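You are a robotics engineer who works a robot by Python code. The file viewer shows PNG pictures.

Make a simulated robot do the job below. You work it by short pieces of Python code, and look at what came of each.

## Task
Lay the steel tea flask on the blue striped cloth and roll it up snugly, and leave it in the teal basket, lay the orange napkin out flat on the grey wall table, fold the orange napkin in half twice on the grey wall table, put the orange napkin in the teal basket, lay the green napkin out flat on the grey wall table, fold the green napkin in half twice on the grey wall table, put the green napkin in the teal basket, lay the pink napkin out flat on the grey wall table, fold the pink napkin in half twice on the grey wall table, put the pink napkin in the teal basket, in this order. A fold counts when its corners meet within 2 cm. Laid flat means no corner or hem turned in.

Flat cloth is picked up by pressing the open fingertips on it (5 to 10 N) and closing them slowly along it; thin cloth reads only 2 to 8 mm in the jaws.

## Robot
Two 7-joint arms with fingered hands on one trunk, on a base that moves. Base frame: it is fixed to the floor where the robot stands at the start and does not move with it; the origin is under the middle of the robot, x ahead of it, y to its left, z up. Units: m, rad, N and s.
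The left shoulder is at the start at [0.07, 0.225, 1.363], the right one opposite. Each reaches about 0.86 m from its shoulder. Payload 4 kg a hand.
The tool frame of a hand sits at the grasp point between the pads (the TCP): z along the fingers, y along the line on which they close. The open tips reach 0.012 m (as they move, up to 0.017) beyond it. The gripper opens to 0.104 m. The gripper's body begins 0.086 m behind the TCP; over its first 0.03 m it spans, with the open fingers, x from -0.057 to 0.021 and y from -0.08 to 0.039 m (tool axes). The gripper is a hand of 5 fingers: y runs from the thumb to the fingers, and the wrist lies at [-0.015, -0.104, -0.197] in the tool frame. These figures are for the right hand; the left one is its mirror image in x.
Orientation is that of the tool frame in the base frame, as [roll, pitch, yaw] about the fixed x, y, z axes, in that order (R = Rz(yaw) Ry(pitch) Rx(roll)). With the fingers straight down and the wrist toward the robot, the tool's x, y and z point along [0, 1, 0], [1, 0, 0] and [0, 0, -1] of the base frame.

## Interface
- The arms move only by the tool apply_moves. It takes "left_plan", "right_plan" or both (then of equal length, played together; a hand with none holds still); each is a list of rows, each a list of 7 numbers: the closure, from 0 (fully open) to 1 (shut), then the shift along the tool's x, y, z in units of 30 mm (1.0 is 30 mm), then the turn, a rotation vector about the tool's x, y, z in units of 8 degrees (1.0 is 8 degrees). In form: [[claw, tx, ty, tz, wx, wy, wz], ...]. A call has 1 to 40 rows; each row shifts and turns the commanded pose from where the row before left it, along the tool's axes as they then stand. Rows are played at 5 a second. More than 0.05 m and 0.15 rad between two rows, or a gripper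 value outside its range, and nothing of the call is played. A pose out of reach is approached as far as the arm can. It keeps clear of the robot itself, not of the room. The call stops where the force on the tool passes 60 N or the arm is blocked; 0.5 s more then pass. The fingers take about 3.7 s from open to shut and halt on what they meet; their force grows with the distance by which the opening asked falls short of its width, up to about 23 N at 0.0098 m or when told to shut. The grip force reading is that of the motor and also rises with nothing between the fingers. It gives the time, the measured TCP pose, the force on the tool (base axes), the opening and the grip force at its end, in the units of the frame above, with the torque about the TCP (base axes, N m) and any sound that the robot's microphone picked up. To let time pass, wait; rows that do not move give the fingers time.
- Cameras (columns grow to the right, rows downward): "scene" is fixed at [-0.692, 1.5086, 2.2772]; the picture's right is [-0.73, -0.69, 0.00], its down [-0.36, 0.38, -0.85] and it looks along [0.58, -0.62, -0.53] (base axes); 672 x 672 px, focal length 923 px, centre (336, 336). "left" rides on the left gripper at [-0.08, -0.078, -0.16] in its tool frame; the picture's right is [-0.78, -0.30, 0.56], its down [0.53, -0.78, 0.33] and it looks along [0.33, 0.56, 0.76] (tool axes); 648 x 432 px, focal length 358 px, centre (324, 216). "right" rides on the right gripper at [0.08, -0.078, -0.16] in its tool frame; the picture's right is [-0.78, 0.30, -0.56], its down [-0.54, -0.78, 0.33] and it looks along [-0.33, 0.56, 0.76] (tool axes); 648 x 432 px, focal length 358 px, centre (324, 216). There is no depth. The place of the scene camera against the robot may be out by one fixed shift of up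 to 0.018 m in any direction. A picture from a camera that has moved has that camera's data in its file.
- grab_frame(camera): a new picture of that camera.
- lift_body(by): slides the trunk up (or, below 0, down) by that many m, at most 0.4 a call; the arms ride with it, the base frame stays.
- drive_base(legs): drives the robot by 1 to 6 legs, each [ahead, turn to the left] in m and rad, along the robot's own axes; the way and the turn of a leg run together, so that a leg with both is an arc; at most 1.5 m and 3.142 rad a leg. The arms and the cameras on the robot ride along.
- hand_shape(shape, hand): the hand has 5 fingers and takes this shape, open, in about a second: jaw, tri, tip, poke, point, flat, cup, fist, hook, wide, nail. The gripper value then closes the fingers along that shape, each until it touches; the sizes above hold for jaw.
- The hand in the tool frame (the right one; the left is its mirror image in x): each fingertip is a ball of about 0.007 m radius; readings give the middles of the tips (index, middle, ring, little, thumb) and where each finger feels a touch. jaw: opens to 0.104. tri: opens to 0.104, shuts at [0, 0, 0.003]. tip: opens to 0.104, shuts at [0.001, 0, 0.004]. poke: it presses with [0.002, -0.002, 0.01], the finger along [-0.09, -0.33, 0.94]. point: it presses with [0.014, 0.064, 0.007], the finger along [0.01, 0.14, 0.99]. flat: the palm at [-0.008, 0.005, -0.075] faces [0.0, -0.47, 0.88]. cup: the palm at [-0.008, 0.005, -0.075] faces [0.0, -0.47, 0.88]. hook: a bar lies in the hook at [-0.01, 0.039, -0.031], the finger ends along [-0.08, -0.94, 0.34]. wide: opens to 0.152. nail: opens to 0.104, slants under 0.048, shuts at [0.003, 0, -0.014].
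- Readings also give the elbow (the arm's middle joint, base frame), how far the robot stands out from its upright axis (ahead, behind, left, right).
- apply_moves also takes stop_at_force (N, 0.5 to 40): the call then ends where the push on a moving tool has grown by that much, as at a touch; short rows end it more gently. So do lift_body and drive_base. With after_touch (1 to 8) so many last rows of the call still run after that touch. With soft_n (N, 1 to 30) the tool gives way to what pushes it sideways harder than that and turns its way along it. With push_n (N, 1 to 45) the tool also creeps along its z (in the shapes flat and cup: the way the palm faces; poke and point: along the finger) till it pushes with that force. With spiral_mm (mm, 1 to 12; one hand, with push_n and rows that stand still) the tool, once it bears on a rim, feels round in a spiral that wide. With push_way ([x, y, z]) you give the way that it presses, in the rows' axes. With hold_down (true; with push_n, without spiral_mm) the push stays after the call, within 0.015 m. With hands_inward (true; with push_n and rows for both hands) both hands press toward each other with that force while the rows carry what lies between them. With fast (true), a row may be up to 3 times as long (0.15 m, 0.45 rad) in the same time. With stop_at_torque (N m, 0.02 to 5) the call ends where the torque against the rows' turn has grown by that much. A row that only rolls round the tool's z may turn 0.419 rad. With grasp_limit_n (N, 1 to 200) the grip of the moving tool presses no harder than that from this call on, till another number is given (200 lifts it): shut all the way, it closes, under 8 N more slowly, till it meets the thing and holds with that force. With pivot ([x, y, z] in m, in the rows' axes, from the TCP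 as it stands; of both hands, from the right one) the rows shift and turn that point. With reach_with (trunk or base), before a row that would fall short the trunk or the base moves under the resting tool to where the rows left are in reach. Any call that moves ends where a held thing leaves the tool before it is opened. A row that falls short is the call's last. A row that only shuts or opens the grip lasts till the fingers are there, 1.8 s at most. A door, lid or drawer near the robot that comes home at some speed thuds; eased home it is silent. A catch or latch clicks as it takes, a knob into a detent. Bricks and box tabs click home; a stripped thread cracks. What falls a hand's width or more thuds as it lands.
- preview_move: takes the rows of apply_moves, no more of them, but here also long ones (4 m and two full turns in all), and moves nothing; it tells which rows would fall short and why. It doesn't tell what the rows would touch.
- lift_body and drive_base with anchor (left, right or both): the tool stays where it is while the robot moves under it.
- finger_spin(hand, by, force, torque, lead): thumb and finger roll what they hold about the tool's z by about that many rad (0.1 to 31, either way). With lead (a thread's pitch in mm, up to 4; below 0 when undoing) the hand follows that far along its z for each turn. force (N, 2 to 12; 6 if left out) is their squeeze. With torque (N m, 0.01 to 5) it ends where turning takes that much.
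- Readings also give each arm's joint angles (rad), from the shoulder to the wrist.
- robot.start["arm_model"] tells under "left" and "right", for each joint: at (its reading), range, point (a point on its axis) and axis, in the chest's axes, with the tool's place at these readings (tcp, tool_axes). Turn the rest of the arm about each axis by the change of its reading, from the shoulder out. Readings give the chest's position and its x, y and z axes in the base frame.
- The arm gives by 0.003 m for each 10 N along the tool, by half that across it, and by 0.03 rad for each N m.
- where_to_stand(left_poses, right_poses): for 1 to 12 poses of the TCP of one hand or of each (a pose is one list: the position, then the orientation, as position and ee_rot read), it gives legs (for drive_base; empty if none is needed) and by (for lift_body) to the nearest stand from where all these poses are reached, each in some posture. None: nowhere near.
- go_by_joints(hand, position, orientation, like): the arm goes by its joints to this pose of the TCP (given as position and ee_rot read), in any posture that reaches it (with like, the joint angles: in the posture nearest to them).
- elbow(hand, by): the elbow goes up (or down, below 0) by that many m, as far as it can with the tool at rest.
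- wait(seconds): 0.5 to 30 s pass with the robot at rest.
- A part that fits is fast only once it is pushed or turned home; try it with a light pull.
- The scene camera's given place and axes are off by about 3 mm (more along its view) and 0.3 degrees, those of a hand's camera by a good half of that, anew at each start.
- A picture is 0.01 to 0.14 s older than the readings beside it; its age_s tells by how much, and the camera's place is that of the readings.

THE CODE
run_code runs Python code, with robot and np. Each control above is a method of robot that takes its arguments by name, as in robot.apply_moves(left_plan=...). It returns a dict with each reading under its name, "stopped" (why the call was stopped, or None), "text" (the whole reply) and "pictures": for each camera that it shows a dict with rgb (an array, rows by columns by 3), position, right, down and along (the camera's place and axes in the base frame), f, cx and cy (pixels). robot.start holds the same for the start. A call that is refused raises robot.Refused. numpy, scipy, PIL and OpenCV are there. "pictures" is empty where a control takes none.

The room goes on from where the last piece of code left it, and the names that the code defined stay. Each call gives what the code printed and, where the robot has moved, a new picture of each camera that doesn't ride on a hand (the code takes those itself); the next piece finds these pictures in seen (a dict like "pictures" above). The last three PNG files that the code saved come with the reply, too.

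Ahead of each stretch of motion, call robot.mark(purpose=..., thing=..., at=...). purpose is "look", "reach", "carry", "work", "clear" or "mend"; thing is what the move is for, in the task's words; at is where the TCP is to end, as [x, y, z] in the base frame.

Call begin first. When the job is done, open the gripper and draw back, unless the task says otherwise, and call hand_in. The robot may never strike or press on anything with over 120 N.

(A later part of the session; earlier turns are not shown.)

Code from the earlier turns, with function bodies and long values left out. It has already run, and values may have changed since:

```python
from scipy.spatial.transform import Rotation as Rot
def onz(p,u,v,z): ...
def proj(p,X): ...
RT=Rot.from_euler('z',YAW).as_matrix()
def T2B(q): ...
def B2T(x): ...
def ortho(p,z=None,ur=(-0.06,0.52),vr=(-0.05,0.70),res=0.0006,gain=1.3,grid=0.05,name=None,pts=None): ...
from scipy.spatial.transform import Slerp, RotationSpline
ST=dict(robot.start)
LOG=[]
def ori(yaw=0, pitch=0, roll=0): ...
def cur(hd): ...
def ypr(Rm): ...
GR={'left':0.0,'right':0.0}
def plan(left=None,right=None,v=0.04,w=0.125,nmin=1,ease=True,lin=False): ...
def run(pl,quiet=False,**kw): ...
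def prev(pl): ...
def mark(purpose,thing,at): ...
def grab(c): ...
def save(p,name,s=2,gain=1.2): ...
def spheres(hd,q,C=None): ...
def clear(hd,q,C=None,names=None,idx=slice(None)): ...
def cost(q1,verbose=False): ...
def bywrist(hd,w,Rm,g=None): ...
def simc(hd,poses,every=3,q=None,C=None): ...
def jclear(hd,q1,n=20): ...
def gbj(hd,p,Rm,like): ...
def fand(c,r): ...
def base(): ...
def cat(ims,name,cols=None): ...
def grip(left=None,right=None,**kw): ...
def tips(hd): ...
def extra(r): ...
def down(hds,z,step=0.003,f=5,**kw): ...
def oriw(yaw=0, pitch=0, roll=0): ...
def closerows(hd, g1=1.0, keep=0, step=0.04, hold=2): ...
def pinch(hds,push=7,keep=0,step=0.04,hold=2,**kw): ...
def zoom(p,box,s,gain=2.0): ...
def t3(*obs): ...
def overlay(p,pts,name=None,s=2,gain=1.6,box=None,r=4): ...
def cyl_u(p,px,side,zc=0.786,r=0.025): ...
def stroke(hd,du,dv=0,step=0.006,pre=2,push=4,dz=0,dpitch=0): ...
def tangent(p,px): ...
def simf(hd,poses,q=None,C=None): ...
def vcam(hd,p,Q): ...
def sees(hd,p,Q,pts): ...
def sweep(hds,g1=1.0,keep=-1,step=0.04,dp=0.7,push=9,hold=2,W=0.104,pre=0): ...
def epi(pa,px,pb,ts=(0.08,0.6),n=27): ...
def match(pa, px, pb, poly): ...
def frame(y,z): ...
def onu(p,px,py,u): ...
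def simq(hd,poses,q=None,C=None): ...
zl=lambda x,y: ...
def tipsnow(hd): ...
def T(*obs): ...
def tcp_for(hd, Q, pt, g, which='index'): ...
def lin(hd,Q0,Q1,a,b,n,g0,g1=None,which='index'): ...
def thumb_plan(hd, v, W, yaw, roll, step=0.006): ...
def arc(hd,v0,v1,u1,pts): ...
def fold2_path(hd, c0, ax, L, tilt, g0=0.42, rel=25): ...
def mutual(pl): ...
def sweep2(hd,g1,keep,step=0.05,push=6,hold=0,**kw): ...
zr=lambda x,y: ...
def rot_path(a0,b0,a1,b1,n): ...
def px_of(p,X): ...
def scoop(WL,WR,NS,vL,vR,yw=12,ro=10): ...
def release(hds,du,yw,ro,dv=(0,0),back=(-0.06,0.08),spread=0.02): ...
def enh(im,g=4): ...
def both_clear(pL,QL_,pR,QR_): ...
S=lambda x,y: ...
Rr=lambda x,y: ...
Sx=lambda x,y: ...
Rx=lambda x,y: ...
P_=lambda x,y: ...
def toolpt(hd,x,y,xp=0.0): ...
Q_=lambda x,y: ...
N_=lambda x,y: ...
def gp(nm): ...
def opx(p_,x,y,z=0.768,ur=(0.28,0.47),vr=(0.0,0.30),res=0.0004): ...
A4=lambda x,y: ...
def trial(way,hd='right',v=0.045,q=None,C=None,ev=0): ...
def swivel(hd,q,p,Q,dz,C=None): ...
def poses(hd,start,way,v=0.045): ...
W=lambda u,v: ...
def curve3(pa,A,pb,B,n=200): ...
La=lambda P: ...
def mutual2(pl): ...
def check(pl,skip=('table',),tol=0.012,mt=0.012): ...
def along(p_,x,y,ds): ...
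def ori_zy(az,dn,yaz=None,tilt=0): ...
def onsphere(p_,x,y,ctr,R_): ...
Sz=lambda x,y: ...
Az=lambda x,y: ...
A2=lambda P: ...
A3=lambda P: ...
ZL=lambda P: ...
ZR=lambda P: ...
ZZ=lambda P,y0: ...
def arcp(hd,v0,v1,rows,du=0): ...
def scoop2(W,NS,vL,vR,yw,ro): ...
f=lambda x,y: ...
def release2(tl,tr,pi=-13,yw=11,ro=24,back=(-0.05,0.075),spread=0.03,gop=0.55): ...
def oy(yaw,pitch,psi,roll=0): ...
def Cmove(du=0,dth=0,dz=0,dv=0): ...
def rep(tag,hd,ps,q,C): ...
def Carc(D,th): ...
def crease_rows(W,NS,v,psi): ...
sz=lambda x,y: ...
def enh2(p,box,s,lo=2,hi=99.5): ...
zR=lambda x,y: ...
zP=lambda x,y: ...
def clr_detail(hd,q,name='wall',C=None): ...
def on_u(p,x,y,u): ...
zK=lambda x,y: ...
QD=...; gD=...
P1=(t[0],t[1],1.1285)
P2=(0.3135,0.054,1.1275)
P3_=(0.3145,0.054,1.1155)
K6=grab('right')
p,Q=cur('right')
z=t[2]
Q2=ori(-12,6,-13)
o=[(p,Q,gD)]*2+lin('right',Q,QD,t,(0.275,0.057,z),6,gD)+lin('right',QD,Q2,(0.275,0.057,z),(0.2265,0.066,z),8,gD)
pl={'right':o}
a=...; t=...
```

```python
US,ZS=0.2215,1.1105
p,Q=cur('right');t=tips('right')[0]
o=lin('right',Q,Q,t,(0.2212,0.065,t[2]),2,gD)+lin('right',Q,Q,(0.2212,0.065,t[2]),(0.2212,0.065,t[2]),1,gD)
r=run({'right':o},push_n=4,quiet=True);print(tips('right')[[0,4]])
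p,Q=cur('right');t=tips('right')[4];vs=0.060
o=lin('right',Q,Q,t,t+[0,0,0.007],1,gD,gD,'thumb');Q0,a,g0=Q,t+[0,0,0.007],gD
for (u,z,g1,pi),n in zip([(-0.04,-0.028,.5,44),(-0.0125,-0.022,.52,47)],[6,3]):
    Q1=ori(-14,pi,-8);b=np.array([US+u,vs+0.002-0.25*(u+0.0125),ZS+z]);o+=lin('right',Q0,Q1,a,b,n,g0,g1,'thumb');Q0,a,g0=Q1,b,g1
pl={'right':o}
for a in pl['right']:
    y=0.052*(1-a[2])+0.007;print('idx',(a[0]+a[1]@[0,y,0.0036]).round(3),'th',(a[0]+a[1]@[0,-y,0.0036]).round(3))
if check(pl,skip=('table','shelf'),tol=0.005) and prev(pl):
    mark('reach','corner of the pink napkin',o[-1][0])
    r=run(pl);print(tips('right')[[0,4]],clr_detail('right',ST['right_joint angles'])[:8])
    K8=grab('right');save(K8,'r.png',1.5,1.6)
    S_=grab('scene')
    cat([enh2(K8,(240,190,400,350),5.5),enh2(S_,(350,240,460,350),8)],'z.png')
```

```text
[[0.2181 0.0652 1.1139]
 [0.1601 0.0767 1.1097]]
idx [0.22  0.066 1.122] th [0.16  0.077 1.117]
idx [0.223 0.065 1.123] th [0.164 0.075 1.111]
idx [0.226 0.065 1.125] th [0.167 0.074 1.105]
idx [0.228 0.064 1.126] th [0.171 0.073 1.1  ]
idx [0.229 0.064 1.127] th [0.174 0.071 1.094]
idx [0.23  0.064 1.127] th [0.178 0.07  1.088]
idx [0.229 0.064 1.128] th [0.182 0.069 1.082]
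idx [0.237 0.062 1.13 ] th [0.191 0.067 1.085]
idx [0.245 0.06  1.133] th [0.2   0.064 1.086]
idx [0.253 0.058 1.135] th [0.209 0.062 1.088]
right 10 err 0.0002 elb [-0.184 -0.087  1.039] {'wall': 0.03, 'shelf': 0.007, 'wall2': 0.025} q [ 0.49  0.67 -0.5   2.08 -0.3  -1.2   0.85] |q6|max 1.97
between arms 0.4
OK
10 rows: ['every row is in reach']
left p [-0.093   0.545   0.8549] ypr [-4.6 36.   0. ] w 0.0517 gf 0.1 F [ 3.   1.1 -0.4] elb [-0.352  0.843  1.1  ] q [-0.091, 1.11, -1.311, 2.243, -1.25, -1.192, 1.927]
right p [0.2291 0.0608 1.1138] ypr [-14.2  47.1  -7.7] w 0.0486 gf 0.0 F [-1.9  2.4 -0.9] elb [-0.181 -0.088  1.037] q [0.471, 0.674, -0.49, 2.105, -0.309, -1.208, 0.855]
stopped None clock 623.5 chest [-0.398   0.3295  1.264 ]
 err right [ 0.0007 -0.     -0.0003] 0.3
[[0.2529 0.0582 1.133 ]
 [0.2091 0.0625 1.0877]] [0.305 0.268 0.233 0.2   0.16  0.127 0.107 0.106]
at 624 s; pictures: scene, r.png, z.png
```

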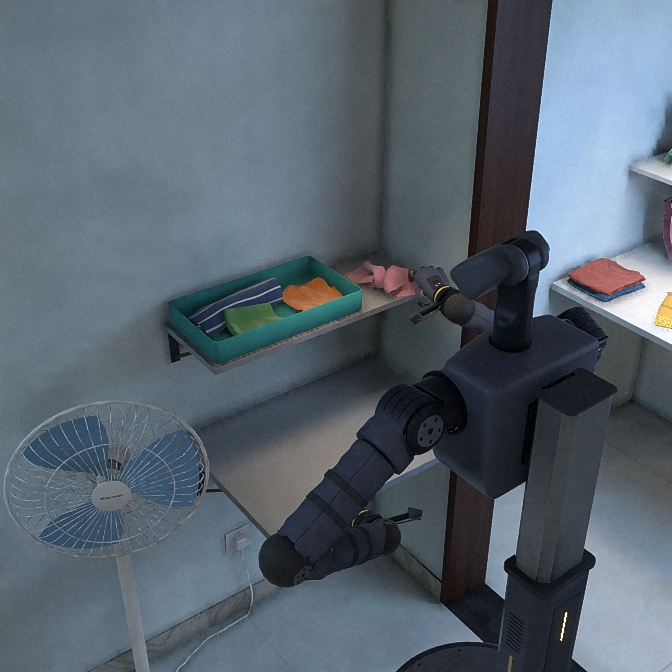

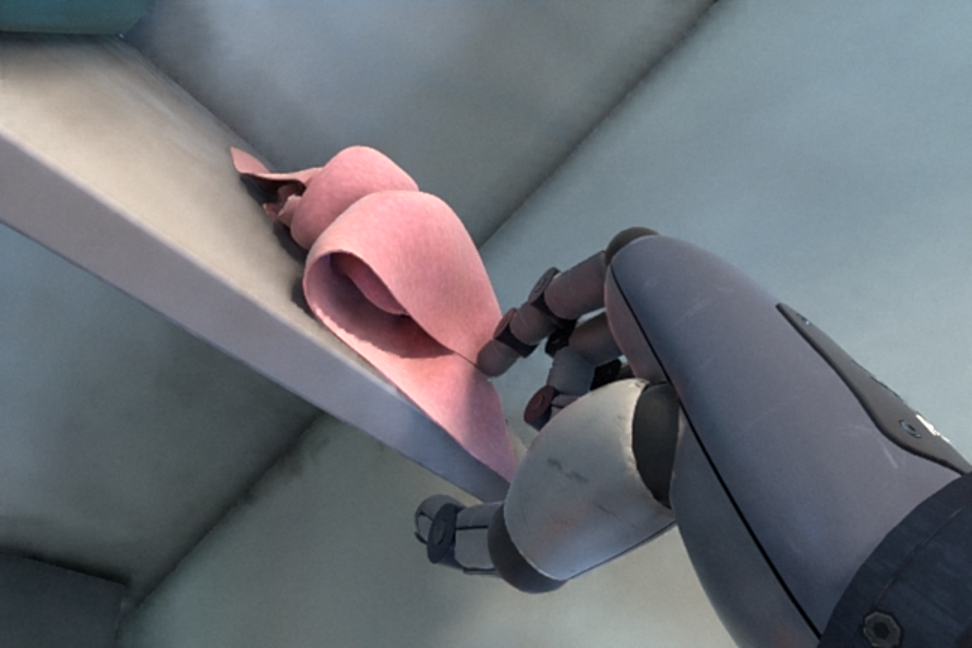

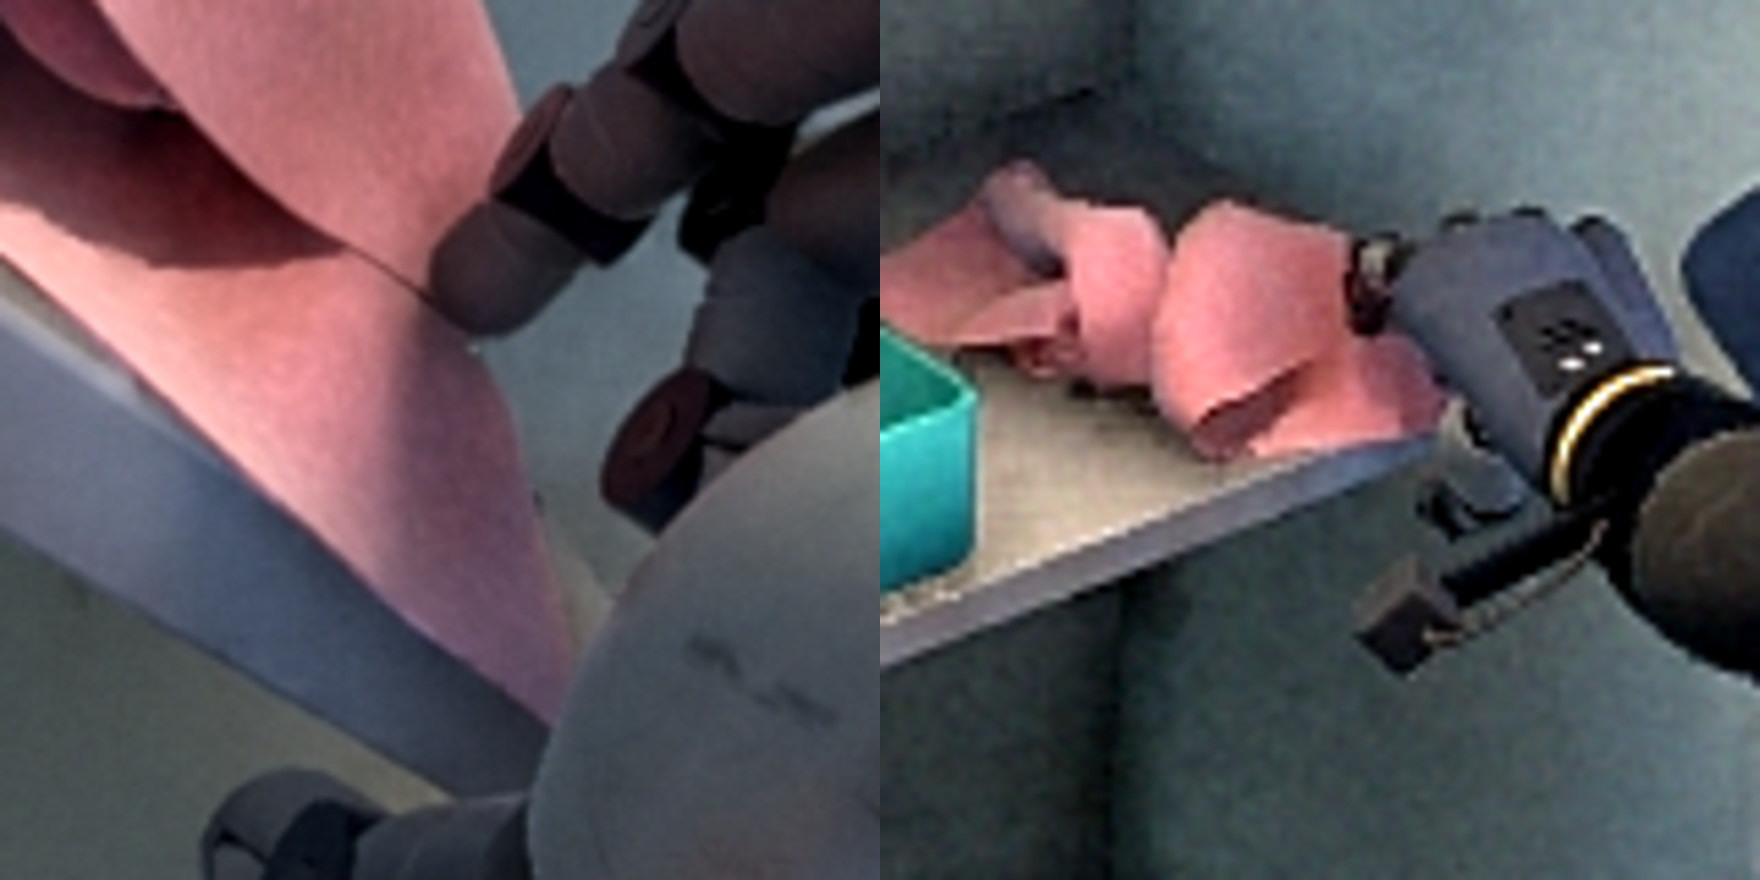

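```python
zK=lambda x,y:(240+x/5.5,190+y/5.5)
hem=[zK(*x) for x in [(0,255),(135,378),(250,480),(390,600),(480,668),(550,722)]]
for z in (1.108,1.111,1.114): print(z,[B2T(onz(K8,*x,z))[:2].round(3).tolist() for x in hem])
print('edge',[B2T(onz(K8,*zK(*x),1.1105))[:2].round(3).tolist() for x in [(0,312),(100,378),(200,445)]])
h2=[zK(*x) for x in [(470,345),(505,400),(540,520),(578,655)]]
for z in (1.111,1.114): print(z,[B2T(onz(K8,*x,z))[:2].round(3).tolist() for x in h2])
print(B2T(K8['position']))
sS=lambda x,y:(350+(x-880)/8,240+y/8)
print('scene edge',[B2T(onz(S_,*sS(*x),1.1105))[:2].round(3).tolist() for x in [(880,625),(1100,532),(1280,458)]])
print('scene hem',[B2T(onz(S_,*sS(*x),1.1115))[:2].round(3).tolist() for x in [(1255,455),(1330,448),(1400,438),(1437,430),(1445,400),(1400,340)]])
```

```text
1.108 [[0.237, 0.109], [0.23, 0.095], [0.224, 0.082], [0.218, 0.066], [0.216, 0.053], [0.214, 0.044]]
1.111 [[0.228, 0.114], [0.221, 0.1], [0.215, 0.089], [0.209, 0.073], [0.207, 0.062], [0.205, 0.053]]
1.114 [[0.218, 0.119], [0.211, 0.106], [0.206, 0.095], [0.201, 0.081], [0.199, 0.071], [0.197, 0.062]]
edge [[0.217, 0.116], [0.217, 0.105], [0.217, 0.094]]
1.111 [[0.332, -0.012], [0.314, -0.009], [0.265, 0.014], [0.227, 0.033]]
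1.114 [[0.315, 0.002], [0.298, 0.004], [0.252, 0.026], [0.217, 0.044]]
[0.0848 0.1865 1.1546]
scene edge [[0.231, 0.267], [0.236, 0.177], [0.24, 0.101]]
scene hem [[0.245, 0.107], [0.234, 0.085], [0.226, 0.062], [0.223, 0.049], [0.237, 0.034], [0.277, 0.02]]
at 624 s; pictures: none, as the robot has not moved
```

```python
def it_rows(steps,v,yaw,roll,U0,Z0,hd='right'):
    # steps: (index u,z), (thumb u,z), rows ; relative to an edge at U0,Z0
    p,Q0=cur(hd);a=tips(hd)[0];g0=GR[hd];o=[]
    for (iu,iz),(tu,tz),n in steps:
        sep=np.hypot(iu-tu,iz-tz);g1=float(np.clip(1-(sep/2-0.007)/0.052,0,1));g1=1.0 if g1>0.985 else g1
        pi=np.degrees(np.arctan2((iz-tz)/np.cos(np.radians(roll)),iu-tu));Q1=ori(yaw,pi,roll);b=np.array([U0+iu,v,Z0+iz])
        o+=lin(hd,Q0,Q1,a,b,n,g0,g1);Q0,a,g0=Q1,b,g1
    return o
o=it_rows([((0.021,0.011),(-0.0125,-0.021),4),((0.020,0.0072),(-0.012,-0.020),1),((0.017,0.0068),(-0.0105,-0.008),3),((0.015,0.0068),(-0.0095,0.0),3)],0.060,-6,-9,US,ZS)
pl={'right':o}
for a in o:
    y=0.052*(1-a[2])+0.007;print(round(a[2],2),'idx',(a[0]+a[1]@[0,y,0.0036]).round(4),'th',(a[0]+a[1]@[0,-y,0.0036]).round(4))
if check(pl,skip=('table','shelf'),tol=0.005) and prev(pl):
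    mark('reach','corner of the pink napkin',o[-1][0])
    r=run(pl);print(tips('right')[[0,4]],ST.get('right_touch'))
    K9=grab('right');save(K9,'r.png',1.5,1.6)
    S_=grab('scene')
    cat([enh2(K9,(240,190,400,350),5.5),enh2(S_,(350,240,460,350),8)],'z.png')
```

```text
0.56 idx [0.2503 0.0587 1.1301] th [0.2089 0.0614 1.0875]
0.6 idx [0.2477 0.0591 1.1272] th [0.2087 0.0602 1.0883]
0.65 idx [0.2451 0.0596 1.1244] th [0.2087 0.0592 1.089 ]
0.69 idx [0.2425 0.06   1.1215] th [0.2089 0.0585 1.0897]
0.73 idx [0.2415 0.06   1.1177] th [0.2094 0.0591 1.0906]
0.77 idx [0.2405 0.06   1.1176] th [0.2095 0.0597 1.0949]
0.8 idx [0.2395 0.06   1.1174] th [0.21   0.0601 1.0989]
0.83 idx [0.2385 0.06   1.1173] th [0.211  0.0605 1.1025]
0.85 idx [0.2378 0.06   1.1173] th [0.2111 0.0609 1.1054]
0.87 idx [0.2372 0.06   1.1173] th [0.2114 0.0612 1.1081]
0.89 idx [0.2365 0.06   1.1173] th [0.212  0.0615 1.1105]
right 11 err 0.0 elb [-0.114 -0.086  1.101] {'wall': 0.029, 'shelf': 0.011, 'wall2': 0.024} q [ 0.84  0.67 -0.52  1.91  0.37 -1.61  0.57] |q6|max 1.61
between arms 0.414
OK
11 rows: ['every row is in reach']
left p [-0.0929  0.5453  0.8548] ypr [-4.6 36.   0. ] w 0.0517 gf 0.1 F [3.  0.4 0.1] elb [-0.352  0.843  1.1  ] q [-0.091, 1.11, -1.311, 2.243, -1.25, -1.192, 1.927]
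right p [0.223  0.0618 1.1189] ypr [-5.6 15.6 -9.5] w 0.0129 gf 4.1 F [-0.1  1.6 -0.3] elb [-0.11  -0.087  1.099] q [0.831, 0.674, -0.499, 1.944, 0.37, -1.625, 0.56]
stopped None clock 626.2 chest [-0.3979  0.3298  1.2641]
 err right [-0.0004  0.0004  0.0016] 0.6
[[0.2325 0.062  1.1173]
 [0.2127 0.0618 1.1136]] [[0.0038, 0.0104, 0.0109], None, None, None, None]
at 626 s; pictures: scene, r.png, z.png
```

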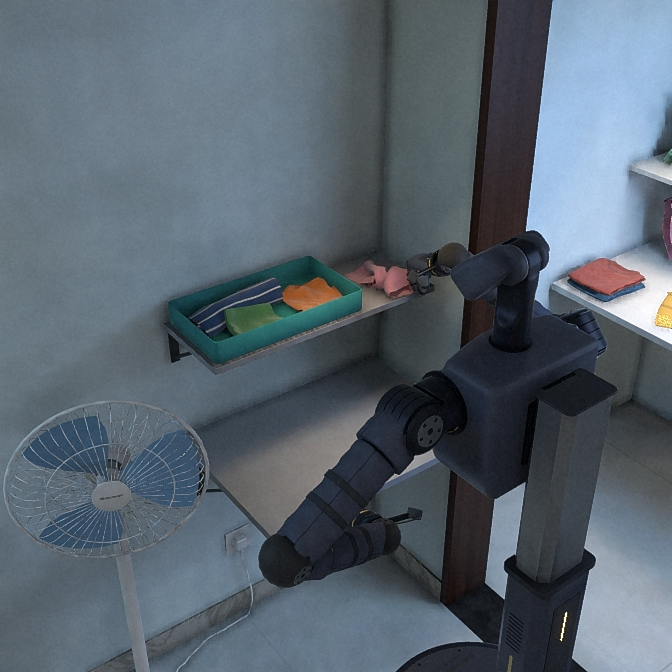

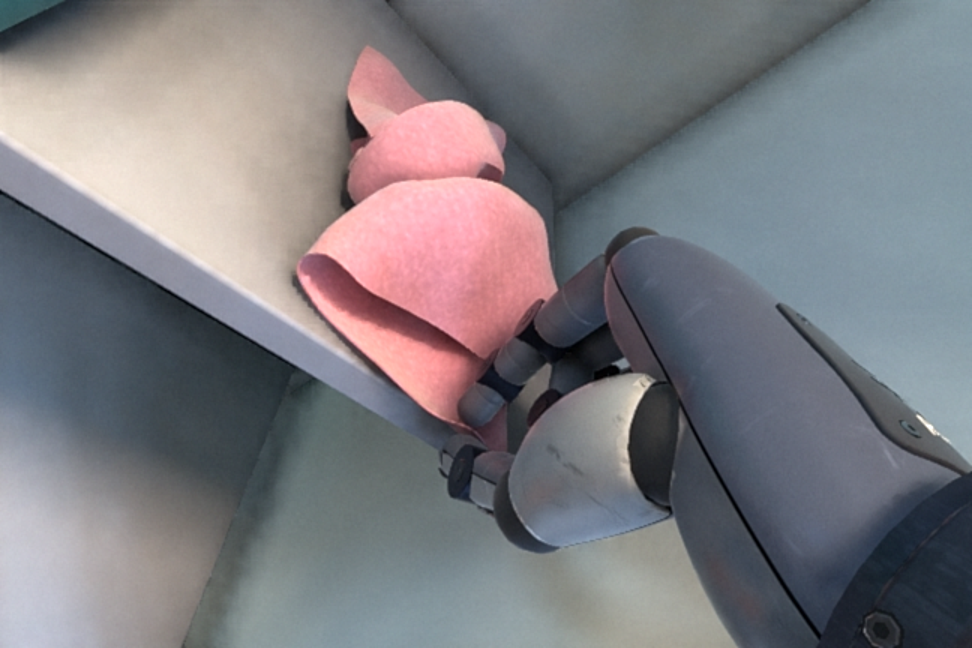

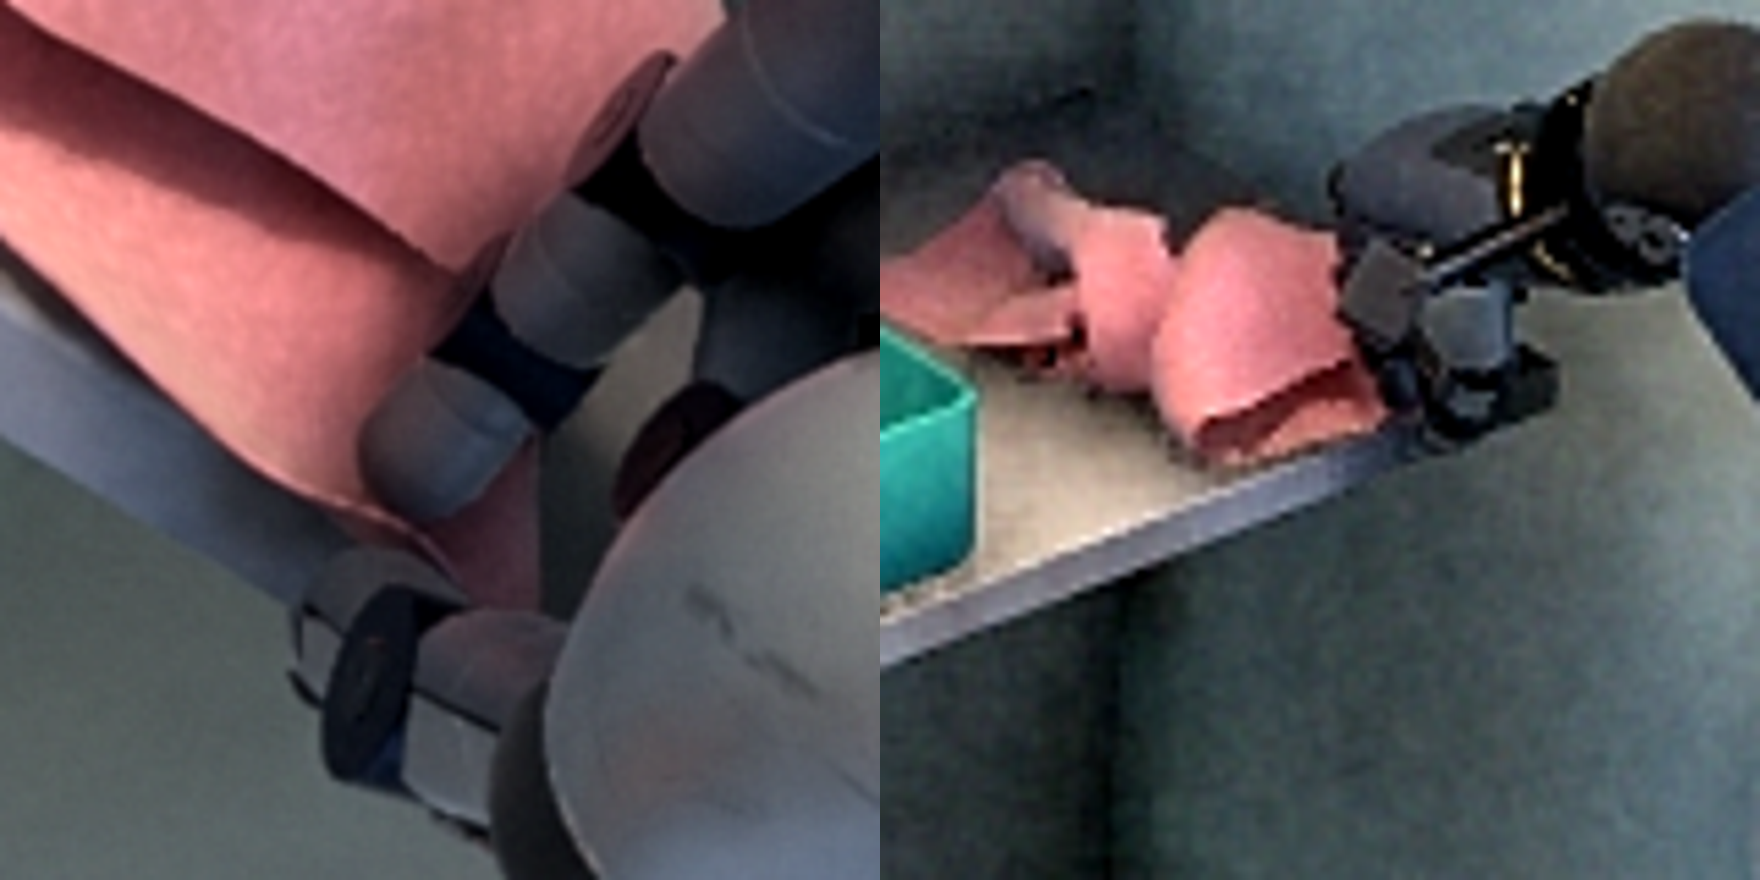

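```python
for x in [(320,500),(390,520),(435,550),(460,595)]:
    print(x,[B2T(onz(K9,*zK(*x),z)).round(4).tolist() for z in (1.118,1.122,1.126,1.130)])
print(tips('right')[[0,4]],proj(K9,T2B(tips('right')[[0,4]])))
print([(np.array(x)-[240,190])*5.5 for x in proj(K9,T2B(tips('right')[[0,4]]))])
```

```text
(320, 500) [[0.2166, 0.0742, 1.118], [0.2131, 0.0776, 1.122], [0.2097, 0.0809, 1.126], [0.2062, 0.0843, 1.13]]
(390, 520) [[0.2192, 0.0652, 1.118], [0.2157, 0.0689, 1.122], [0.2121, 0.0725, 1.126], [0.2086, 0.0762, 1.13]]
(435, 550) [[0.2191, 0.0589, 1.118], [0.2156, 0.0628, 1.122], [0.2121, 0.0666, 1.126], [0.2086, 0.0705, 1.13]]
(460, 595) [[0.2161, 0.055, 1.118], [0.2127, 0.059, 1.122], [0.2092, 0.0629, 1.126], [0.2058, 0.0669, 1.13]]
[[0.2325 0.062  1.1173]
 [0.2127 0.0618 1.1136]] [[316.3546 267.2592]
 [308.3171 300.7845]]
[array([419.9505, 424.9257]), array([375.7438, 609.3145])]
at 626 s; pictures: none, as the robot has not moved
```

```python
p,Q=cur('right')
Q1=ori(-6,17,-9)
e=tcp_for('right',Q1,(0.2142,0.0618,1.1138),1.0,'thumb')
o=[(p+(e-p)*s,Q1,g) for s,g in ((0.3,0.93),(0.7,1.0),(1,1.0),(1,1.0),(1,1.0),(1,1.0))]
mark('reach','corner of the pink napkin',e)
r=run({'right':o});print(tips('right')[[0,4]],np.linalg.norm(tips('right')[0]-tips('right')[4]),ST.get('right_touch'))
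K9=grab('right');save(K9,'r.png',1.5,1.6)
cat([enh2(K9,(240,190,400,350),5.5)],'z.png')
```

```text
left p [-0.0931  0.5452  0.8548] ypr [-4.6 36.   0. ] w 0.0517 gf 0.1 F [2.9 0.4 0. ] elb [-0.352  0.843  1.1  ] q [-0.091, 1.11, -1.311, 2.243, -1.25, -1.19, 1.927]
right p [0.2195 0.0621 1.1193] ypr [-6.3 16.9 -8.8] w 0.0087 gf 7.6 F [ 2.5 -0.   0.1] elb [-0.115 -0.089  1.096] q [0.81, 0.681, -0.492, 1.972, 0.354, -1.618, 0.583]
stopped None clock 627.6 chest [-0.3981  0.3296  1.264 ]
 err right [-0.0004  0.      0.0001] 0.4
[[0.2264 0.0629 1.1182]
 [0.2127 0.0631 1.1162]] 0.013867227552759048 [[0.0048, 0.0066, 0.0116], None, None, None, None]
at 628 s; pictures: scene, r.png, z.png
```

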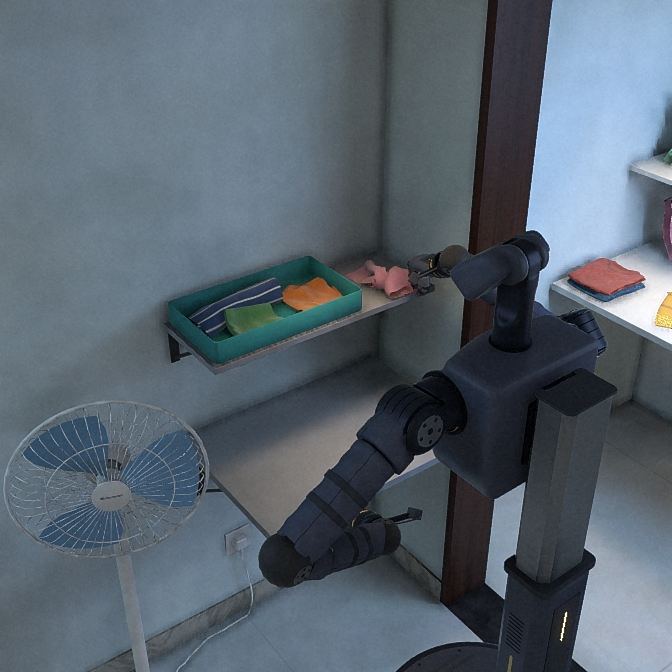

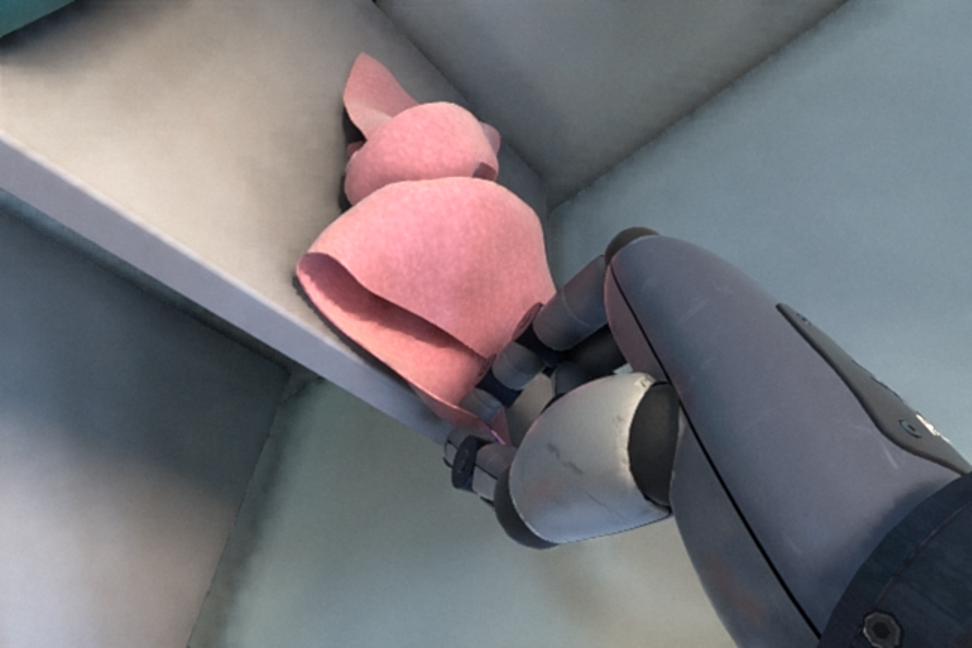

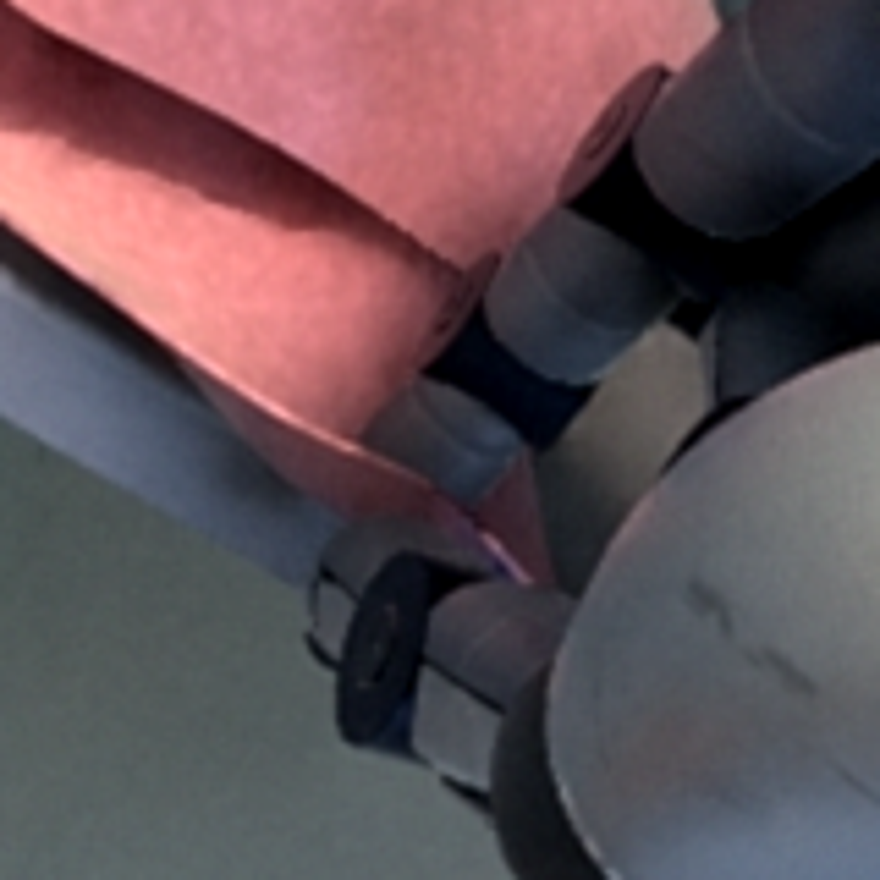

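```python
pl=plan(right=[((0.222,0.072,1.16),ori(-6,22,-7),1),((0.235,0.10,1.24),ori(-4,30,-3),1),((0.235,0.125,1.32),ori(0,38,0),1)],v=0.022)
if check(pl,skip=('table','shelf'),tol=0.01) and prev(pl):
    mark('carry','pink napkin',(0.12,0.30,1.15))
    r=run(pl);print(clr_detail('right',ST['right_joint angles'])[:8])
    K9=grab('right');save(K9,'r.png',1.5,1.5)
    S_=grab('scene');cat([enh2(S_,(320,170,470,320),6)],'z.png')
```

```text
right 11 err 0.0001 elb [-0.057 -0.049  1.159] {'wall': 0.032, 'shelf': 0.026, 'wall2': 0.027} q [ 1.13  0.54 -0.43  1.96  0.38 -1.57  0.56] |q6|max 1.61
between arms 0.447
OK
11 rows: ['every row is in reach']
left p [-0.093   0.545   0.8549] ypr [-4.6 36.   0. ] w 0.0517 gf 0.0 F [ 2.6  0.6 -0.7] elb [-0.352  0.842  1.101] q [-0.091, 1.11, -1.311, 2.241, -1.251, -1.19, 1.929]
right p [0.2352 0.1245 1.3193] ypr [ 0.2 38.1 -0.1] w 0.0044 gf 3.5 F [-0.4  1.7  0.5] elb [-0.052 -0.051  1.158] q [1.124, 0.548, -0.422, 1.991, 0.382, -1.58, 0.565]
stopped None clock 632.4 chest [-0.398   0.3295  1.2647]
 err right [ 0.0002 -0.0005 -0.0007] 0.2
[0.243 0.172 0.104 0.094 0.082 0.079 0.086 0.102]
at 634 s; pictures: scene, r.png, z.png
```

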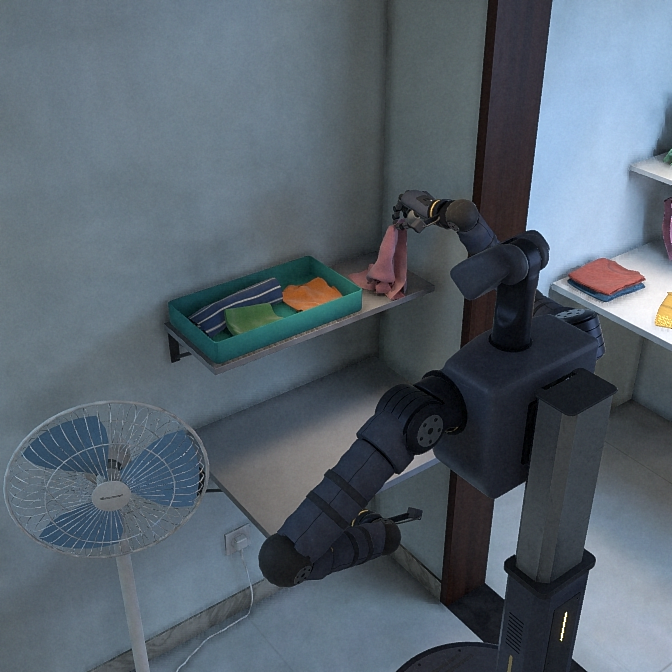

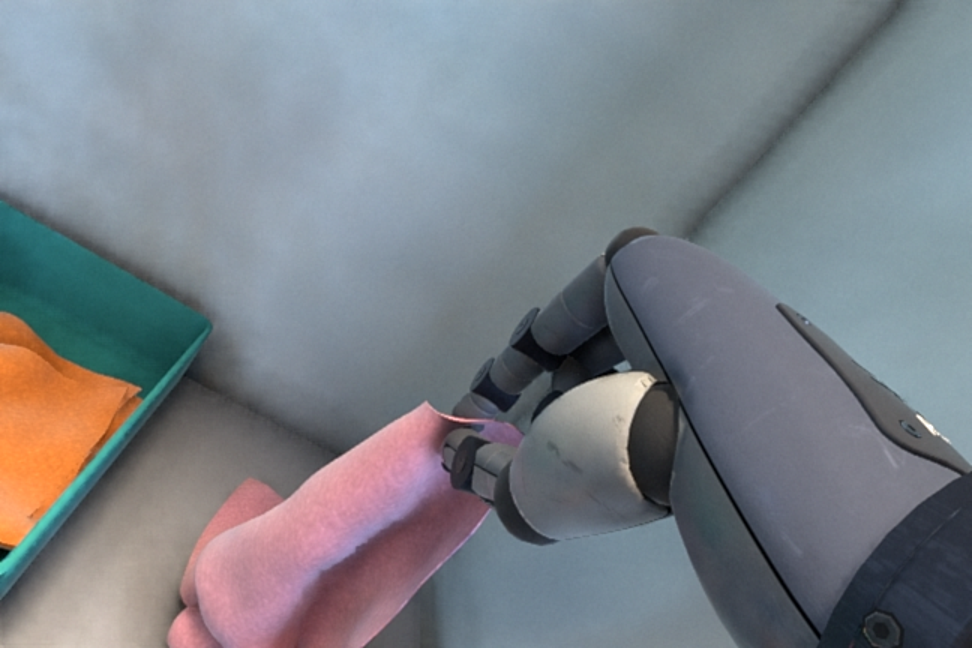

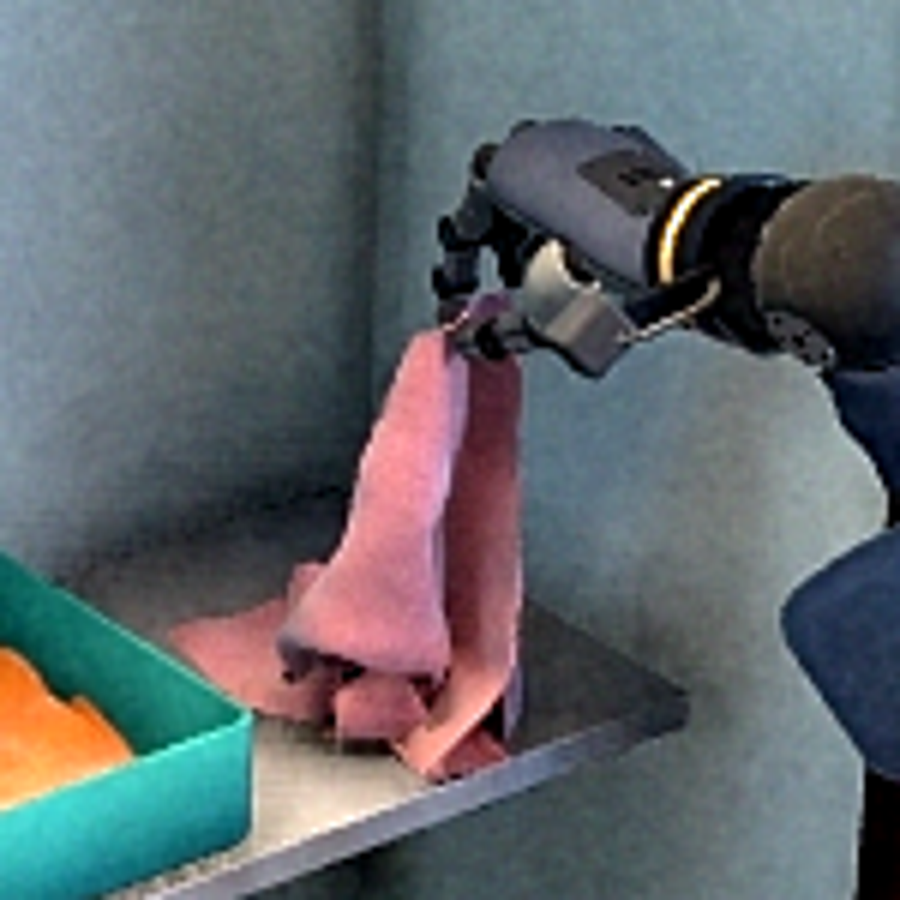

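```python
for i,l in enumerate(LOG):
    try: a=B2T(l['left_position']);b=B2T(l['right_position'])
    except Exception as e: continue
    if 425<l['clock']<490 or 205<l['clock']<250:
        Ra=RT.T@Rot.from_euler('xyz',l['left_ee_rot']).as_matrix();Rb=RT.T@Rot.from_euler('xyz',l['right_ee_rot']).as_matrix()
        print(i,l['clock'],a.round(3),ypr(Ra).round(0),l['left_width'],b.round(3),ypr(Rb).round(0),l['right_width'])
```

```text
68 210.0 [-0.05   0.504  0.86 ] [ -6.  -8. -15.] 0.0 [-0.116  0.402  0.656] [-20. -10.  45.] 0.0454
69 211.6 [-0.05   0.504  0.86 ] [ -6.  -8. -15.] 0.0 [-0.096  0.463  0.632] [-15. -10.  45.] 0.0416
70 215.4 [-0.05   0.504  0.86 ] [ -6.  -8. -15.] 0.0 [-0.096  0.463  0.632] [-15. -10.  45.] 0.0
71 219.4 [-0.05   0.504  0.86 ] [ -6.  -8. -15.] 0.0 [-0.096  0.463  0.632] [-15. -10.  45.] 0.0395
72 222.8 [-0.05   0.504  0.859] [ -6.  -8. -15.] 0.0 [-0.096  0.463  0.632] [-15. -10.  45.] 0.0
73 226.3 [-0.05   0.555  0.86 ] [  2.  -8. -12.] 0.0 [-0.05   0.331  0.861] [ 6. -8. 22.] 0.0
74 231.9 [0.247 0.476 0.795] [ 10. -10. -16.] 0.0 [0.257 0.25  0.785] [  6. -10.  24.] 0.0
75 234.0 [0.247 0.497 0.844] [ 10. -10. -16.] 0.0513 [0.257 0.25  0.786] [  6. -10.  24.] 0.0
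76 235.6 [0.248 0.497 0.844] [ 10. -10. -16.] 0.0513 [0.264 0.238 0.826] [  6. -10.  24.] 0.0511
77 238.1 [0.    0.47  0.862] [-12.  25. -10.] 0.0513 [0.    0.251 0.861] [12. 25. 10.] 0.0511
78 240.3 [0.218 0.428 0.79 ] [ 8. -9. -8.] 0.0513 [0.    0.251 0.86 ] [12. 25. 10.] 0.0511
79 242.5 [0.272 0.452 0.779] [ 8. -9. -8.] 0.0513 [0.    0.251 0.86 ] [12. 25. 10.] 0.0511
80 244.0 [0.211 0.462 0.839] [ 3.  0. -9.] 0.0513 [0.001 0.251 0.86 ] [12. 25. 10.] 0.0511
81 246.0 [0.044 0.484 0.78 ] [-10.  -6.  -8.] 0.0513 [0.    0.251 0.779] [10. -6.  8.] 0.0511
82 248.9 [-0.028  0.492  0.775] [-10.  -6.  -8.] 0.0521 [-0.03   0.257  0.775] [10. -6.  8.] 0.0515
156 428.4 [0.005 0.405 0.924] [ 50.  -0. -60.] 0.0446 [0.14 0.36 1.13] [-6. 42.  0.] 0.0
157 433.0 [0.056 0.424 0.976] [ 29. -11. -59.] 0.0433 [0.14 0.36 1.13] [-6. 42.  0.] 0.0
158 435.7 [0.088 0.379 0.931] [ 27.  -8. -59.] 0.0367 [0.14 0.36 1.13] [-6. 42.  0.] 0.0
159 438.2 [0.088 0.38  0.931] [ 27.  -8. -59.] 0.0 [0.14 0.36 1.13] [-6. 42.  0.] 0.0
160 443.6 [-0.051  0.466  0.865] [  2.  -6. -20.] 0.0 [-0.05   0.261  0.865] [ 6. -6. 24.] 0.0
161 456.8 [-0.051  0.466  1.008] [  2. -21. -20.] 0.0 [-0.052  0.259  1.008] [  6. -21.  24.] 0.0
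162 460.6 [-0.05   0.467  0.87 ] [  2.  -8. -18.] 0.0 [-0.05   0.261  0.87 ] [ 6. -8. 22.] 0.0
163 464.5 [0.225 0.467 0.792] [ -0. -10. -18.] 0.0 [0.225 0.259 0.791] [  2. -10.  14.] 0.0
164 466.8 [0.266 0.467 0.777] [ -2. -12. -14.] 0.0 [0.272 0.257 0.776] [  2. -12.  14.] 0.0
165 470.3 [0.184 0.481 0.874] [ -2.  -0. -11.] 0.0507 [0.188 0.245 0.876] [ 2. -0. 11.] 0.0511
166 474.8 [0.183 0.481 0.874] [ -2.  -0. -11.] 0.0507 [0.127 0.244 0.87 ] [ 2. -4. 11.] 0.0511
167 476.7 [0.025 0.483 0.842] [-10.  -6. -10.] 0.0507 [0.026 0.245 0.842] [10. -6. 10.] 0.0511
168 477.7 [0.026 0.483 0.842] [-10.  -6. -10.] 0.0507 [0.026 0.245 0.843] [10. -6. 10.] 0.0511
169 479.1 [0.027 0.486 0.783] [-10.  -6. -10.] 0.0507 [0.028 0.248 0.783] [10. -6. 10.] 0.0511
170 480.1 [0.027 0.486 0.776] [-10.  -6. -10.] 0.0505 [0.029 0.248 0.776] [10. -6. 10.] 0.0507
171 482.6 [-0.028  0.486  0.775] [-10.  -5. -10.] 0.0524 [-0.027  0.249  0.776] [10. -5. 10.] 0.0521
172 484.8 [-0.013  0.479  0.75 ] [-10.  42. -10.] 0.0712 [-0.012  0.253  0.75 ] [10. 42. 10.] 0.0745
173 487.6 [0.003 0.484 0.782] [-10.  53. -10.] 0.0243 [0.003 0.251 0.783] [10. 53. 10.] 0.023
at 634 s; pictures: none, as the robot has not moved
```

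```python
QL=ori_zy(-45,30);print(ypr(QL))
pL,QL0=cur('left');sl=Slerp([0,1],Rot.from_matrix([QL0,QL]));eL=np.array([-0.02,0.47,0.93])
lw=[(pL+(eL-pL)*s,sl(s).as_matrix(),0.5+0.06*s) for s in (0.15,0.35,0.6,0.82,1)]
rw=[((0.215,0.14,1.37),ori(0,43,0),1),((0.15,0.16,1.375),ori(0,48,0),1),((0.115,0.22,1.32),ori(-2,48,0),1),((0.12,0.29,1.22),ori(-4,45,0),1),((0.13,0.335,1.145),ori(-5,42,0),1)]
pl=plan(left=lw,right=rw,v=0.022,w=0.1)
sees('left',eL,QL,[(0.13,0.335,1.14),(0.13,0.335,0.92),(0.13,0.335,0.8)])
if check(pl,tol=0.01) and prev(pl):
    mark('carry','pink napkin',rw[-1][0])
    r=run(pl)
    H1=grab('left');HR=grab('right');save(H1,'l.png',1.5,1.5);save(HR,'r.png',1.5,1.5)
    HS=grab('scene');cat([enh2(HS,(290,250,450,470),4.5)],'z.png')
```

```text
[ 45.   0. -60.]
left [[917, -14], [528, 259], [441, 320]]
left 21 err 0.0002 elb [-0.341  0.806  1.049] {} q [-0.02  0.91 -1.05  2.37 -0.75 -1.14  2.66] |q6|max 1.18
right 21 err 0.0002 elb [-0.06   0.064  1.077] {'basket': 0.043} q [ 0.93  0.2  -1.16  2.14 -0.38 -1.86  1.09] |q6|max 1.95
between arms 0.135
OK
21 rows: ['every row is in reach']
left p [-0.0205  0.4699  0.9296] ypr [ 45.1  -0.  -60.1] w 0.0465 gf 0.0 F [ 2.3  0.4 -2.6] elb [-0.339  0.807  1.048] q [-0.037, 0.915, -1.059, 2.381, -0.778, -1.15, 2.67]
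right p [0.1295 0.3362 1.1453] ypr [-5.1 42.2  0.2] w 0.0046 gf 3.5 F [0.1 1.5 1. ] elb [-0.049  0.064  1.081] q [0.955, 0.208, -1.187, 2.157, -0.379, -1.892, 1.11]
stopped None clock 638.3 chest [-0.3981  0.3294  1.2638]
 err left [-0.0005 -0.0001 -0.0004] 0.1
 err right [-0.0005  0.0012  0.0003] 0.3
at 641 s; pictures: scene, l.png, r.png, z.png
```

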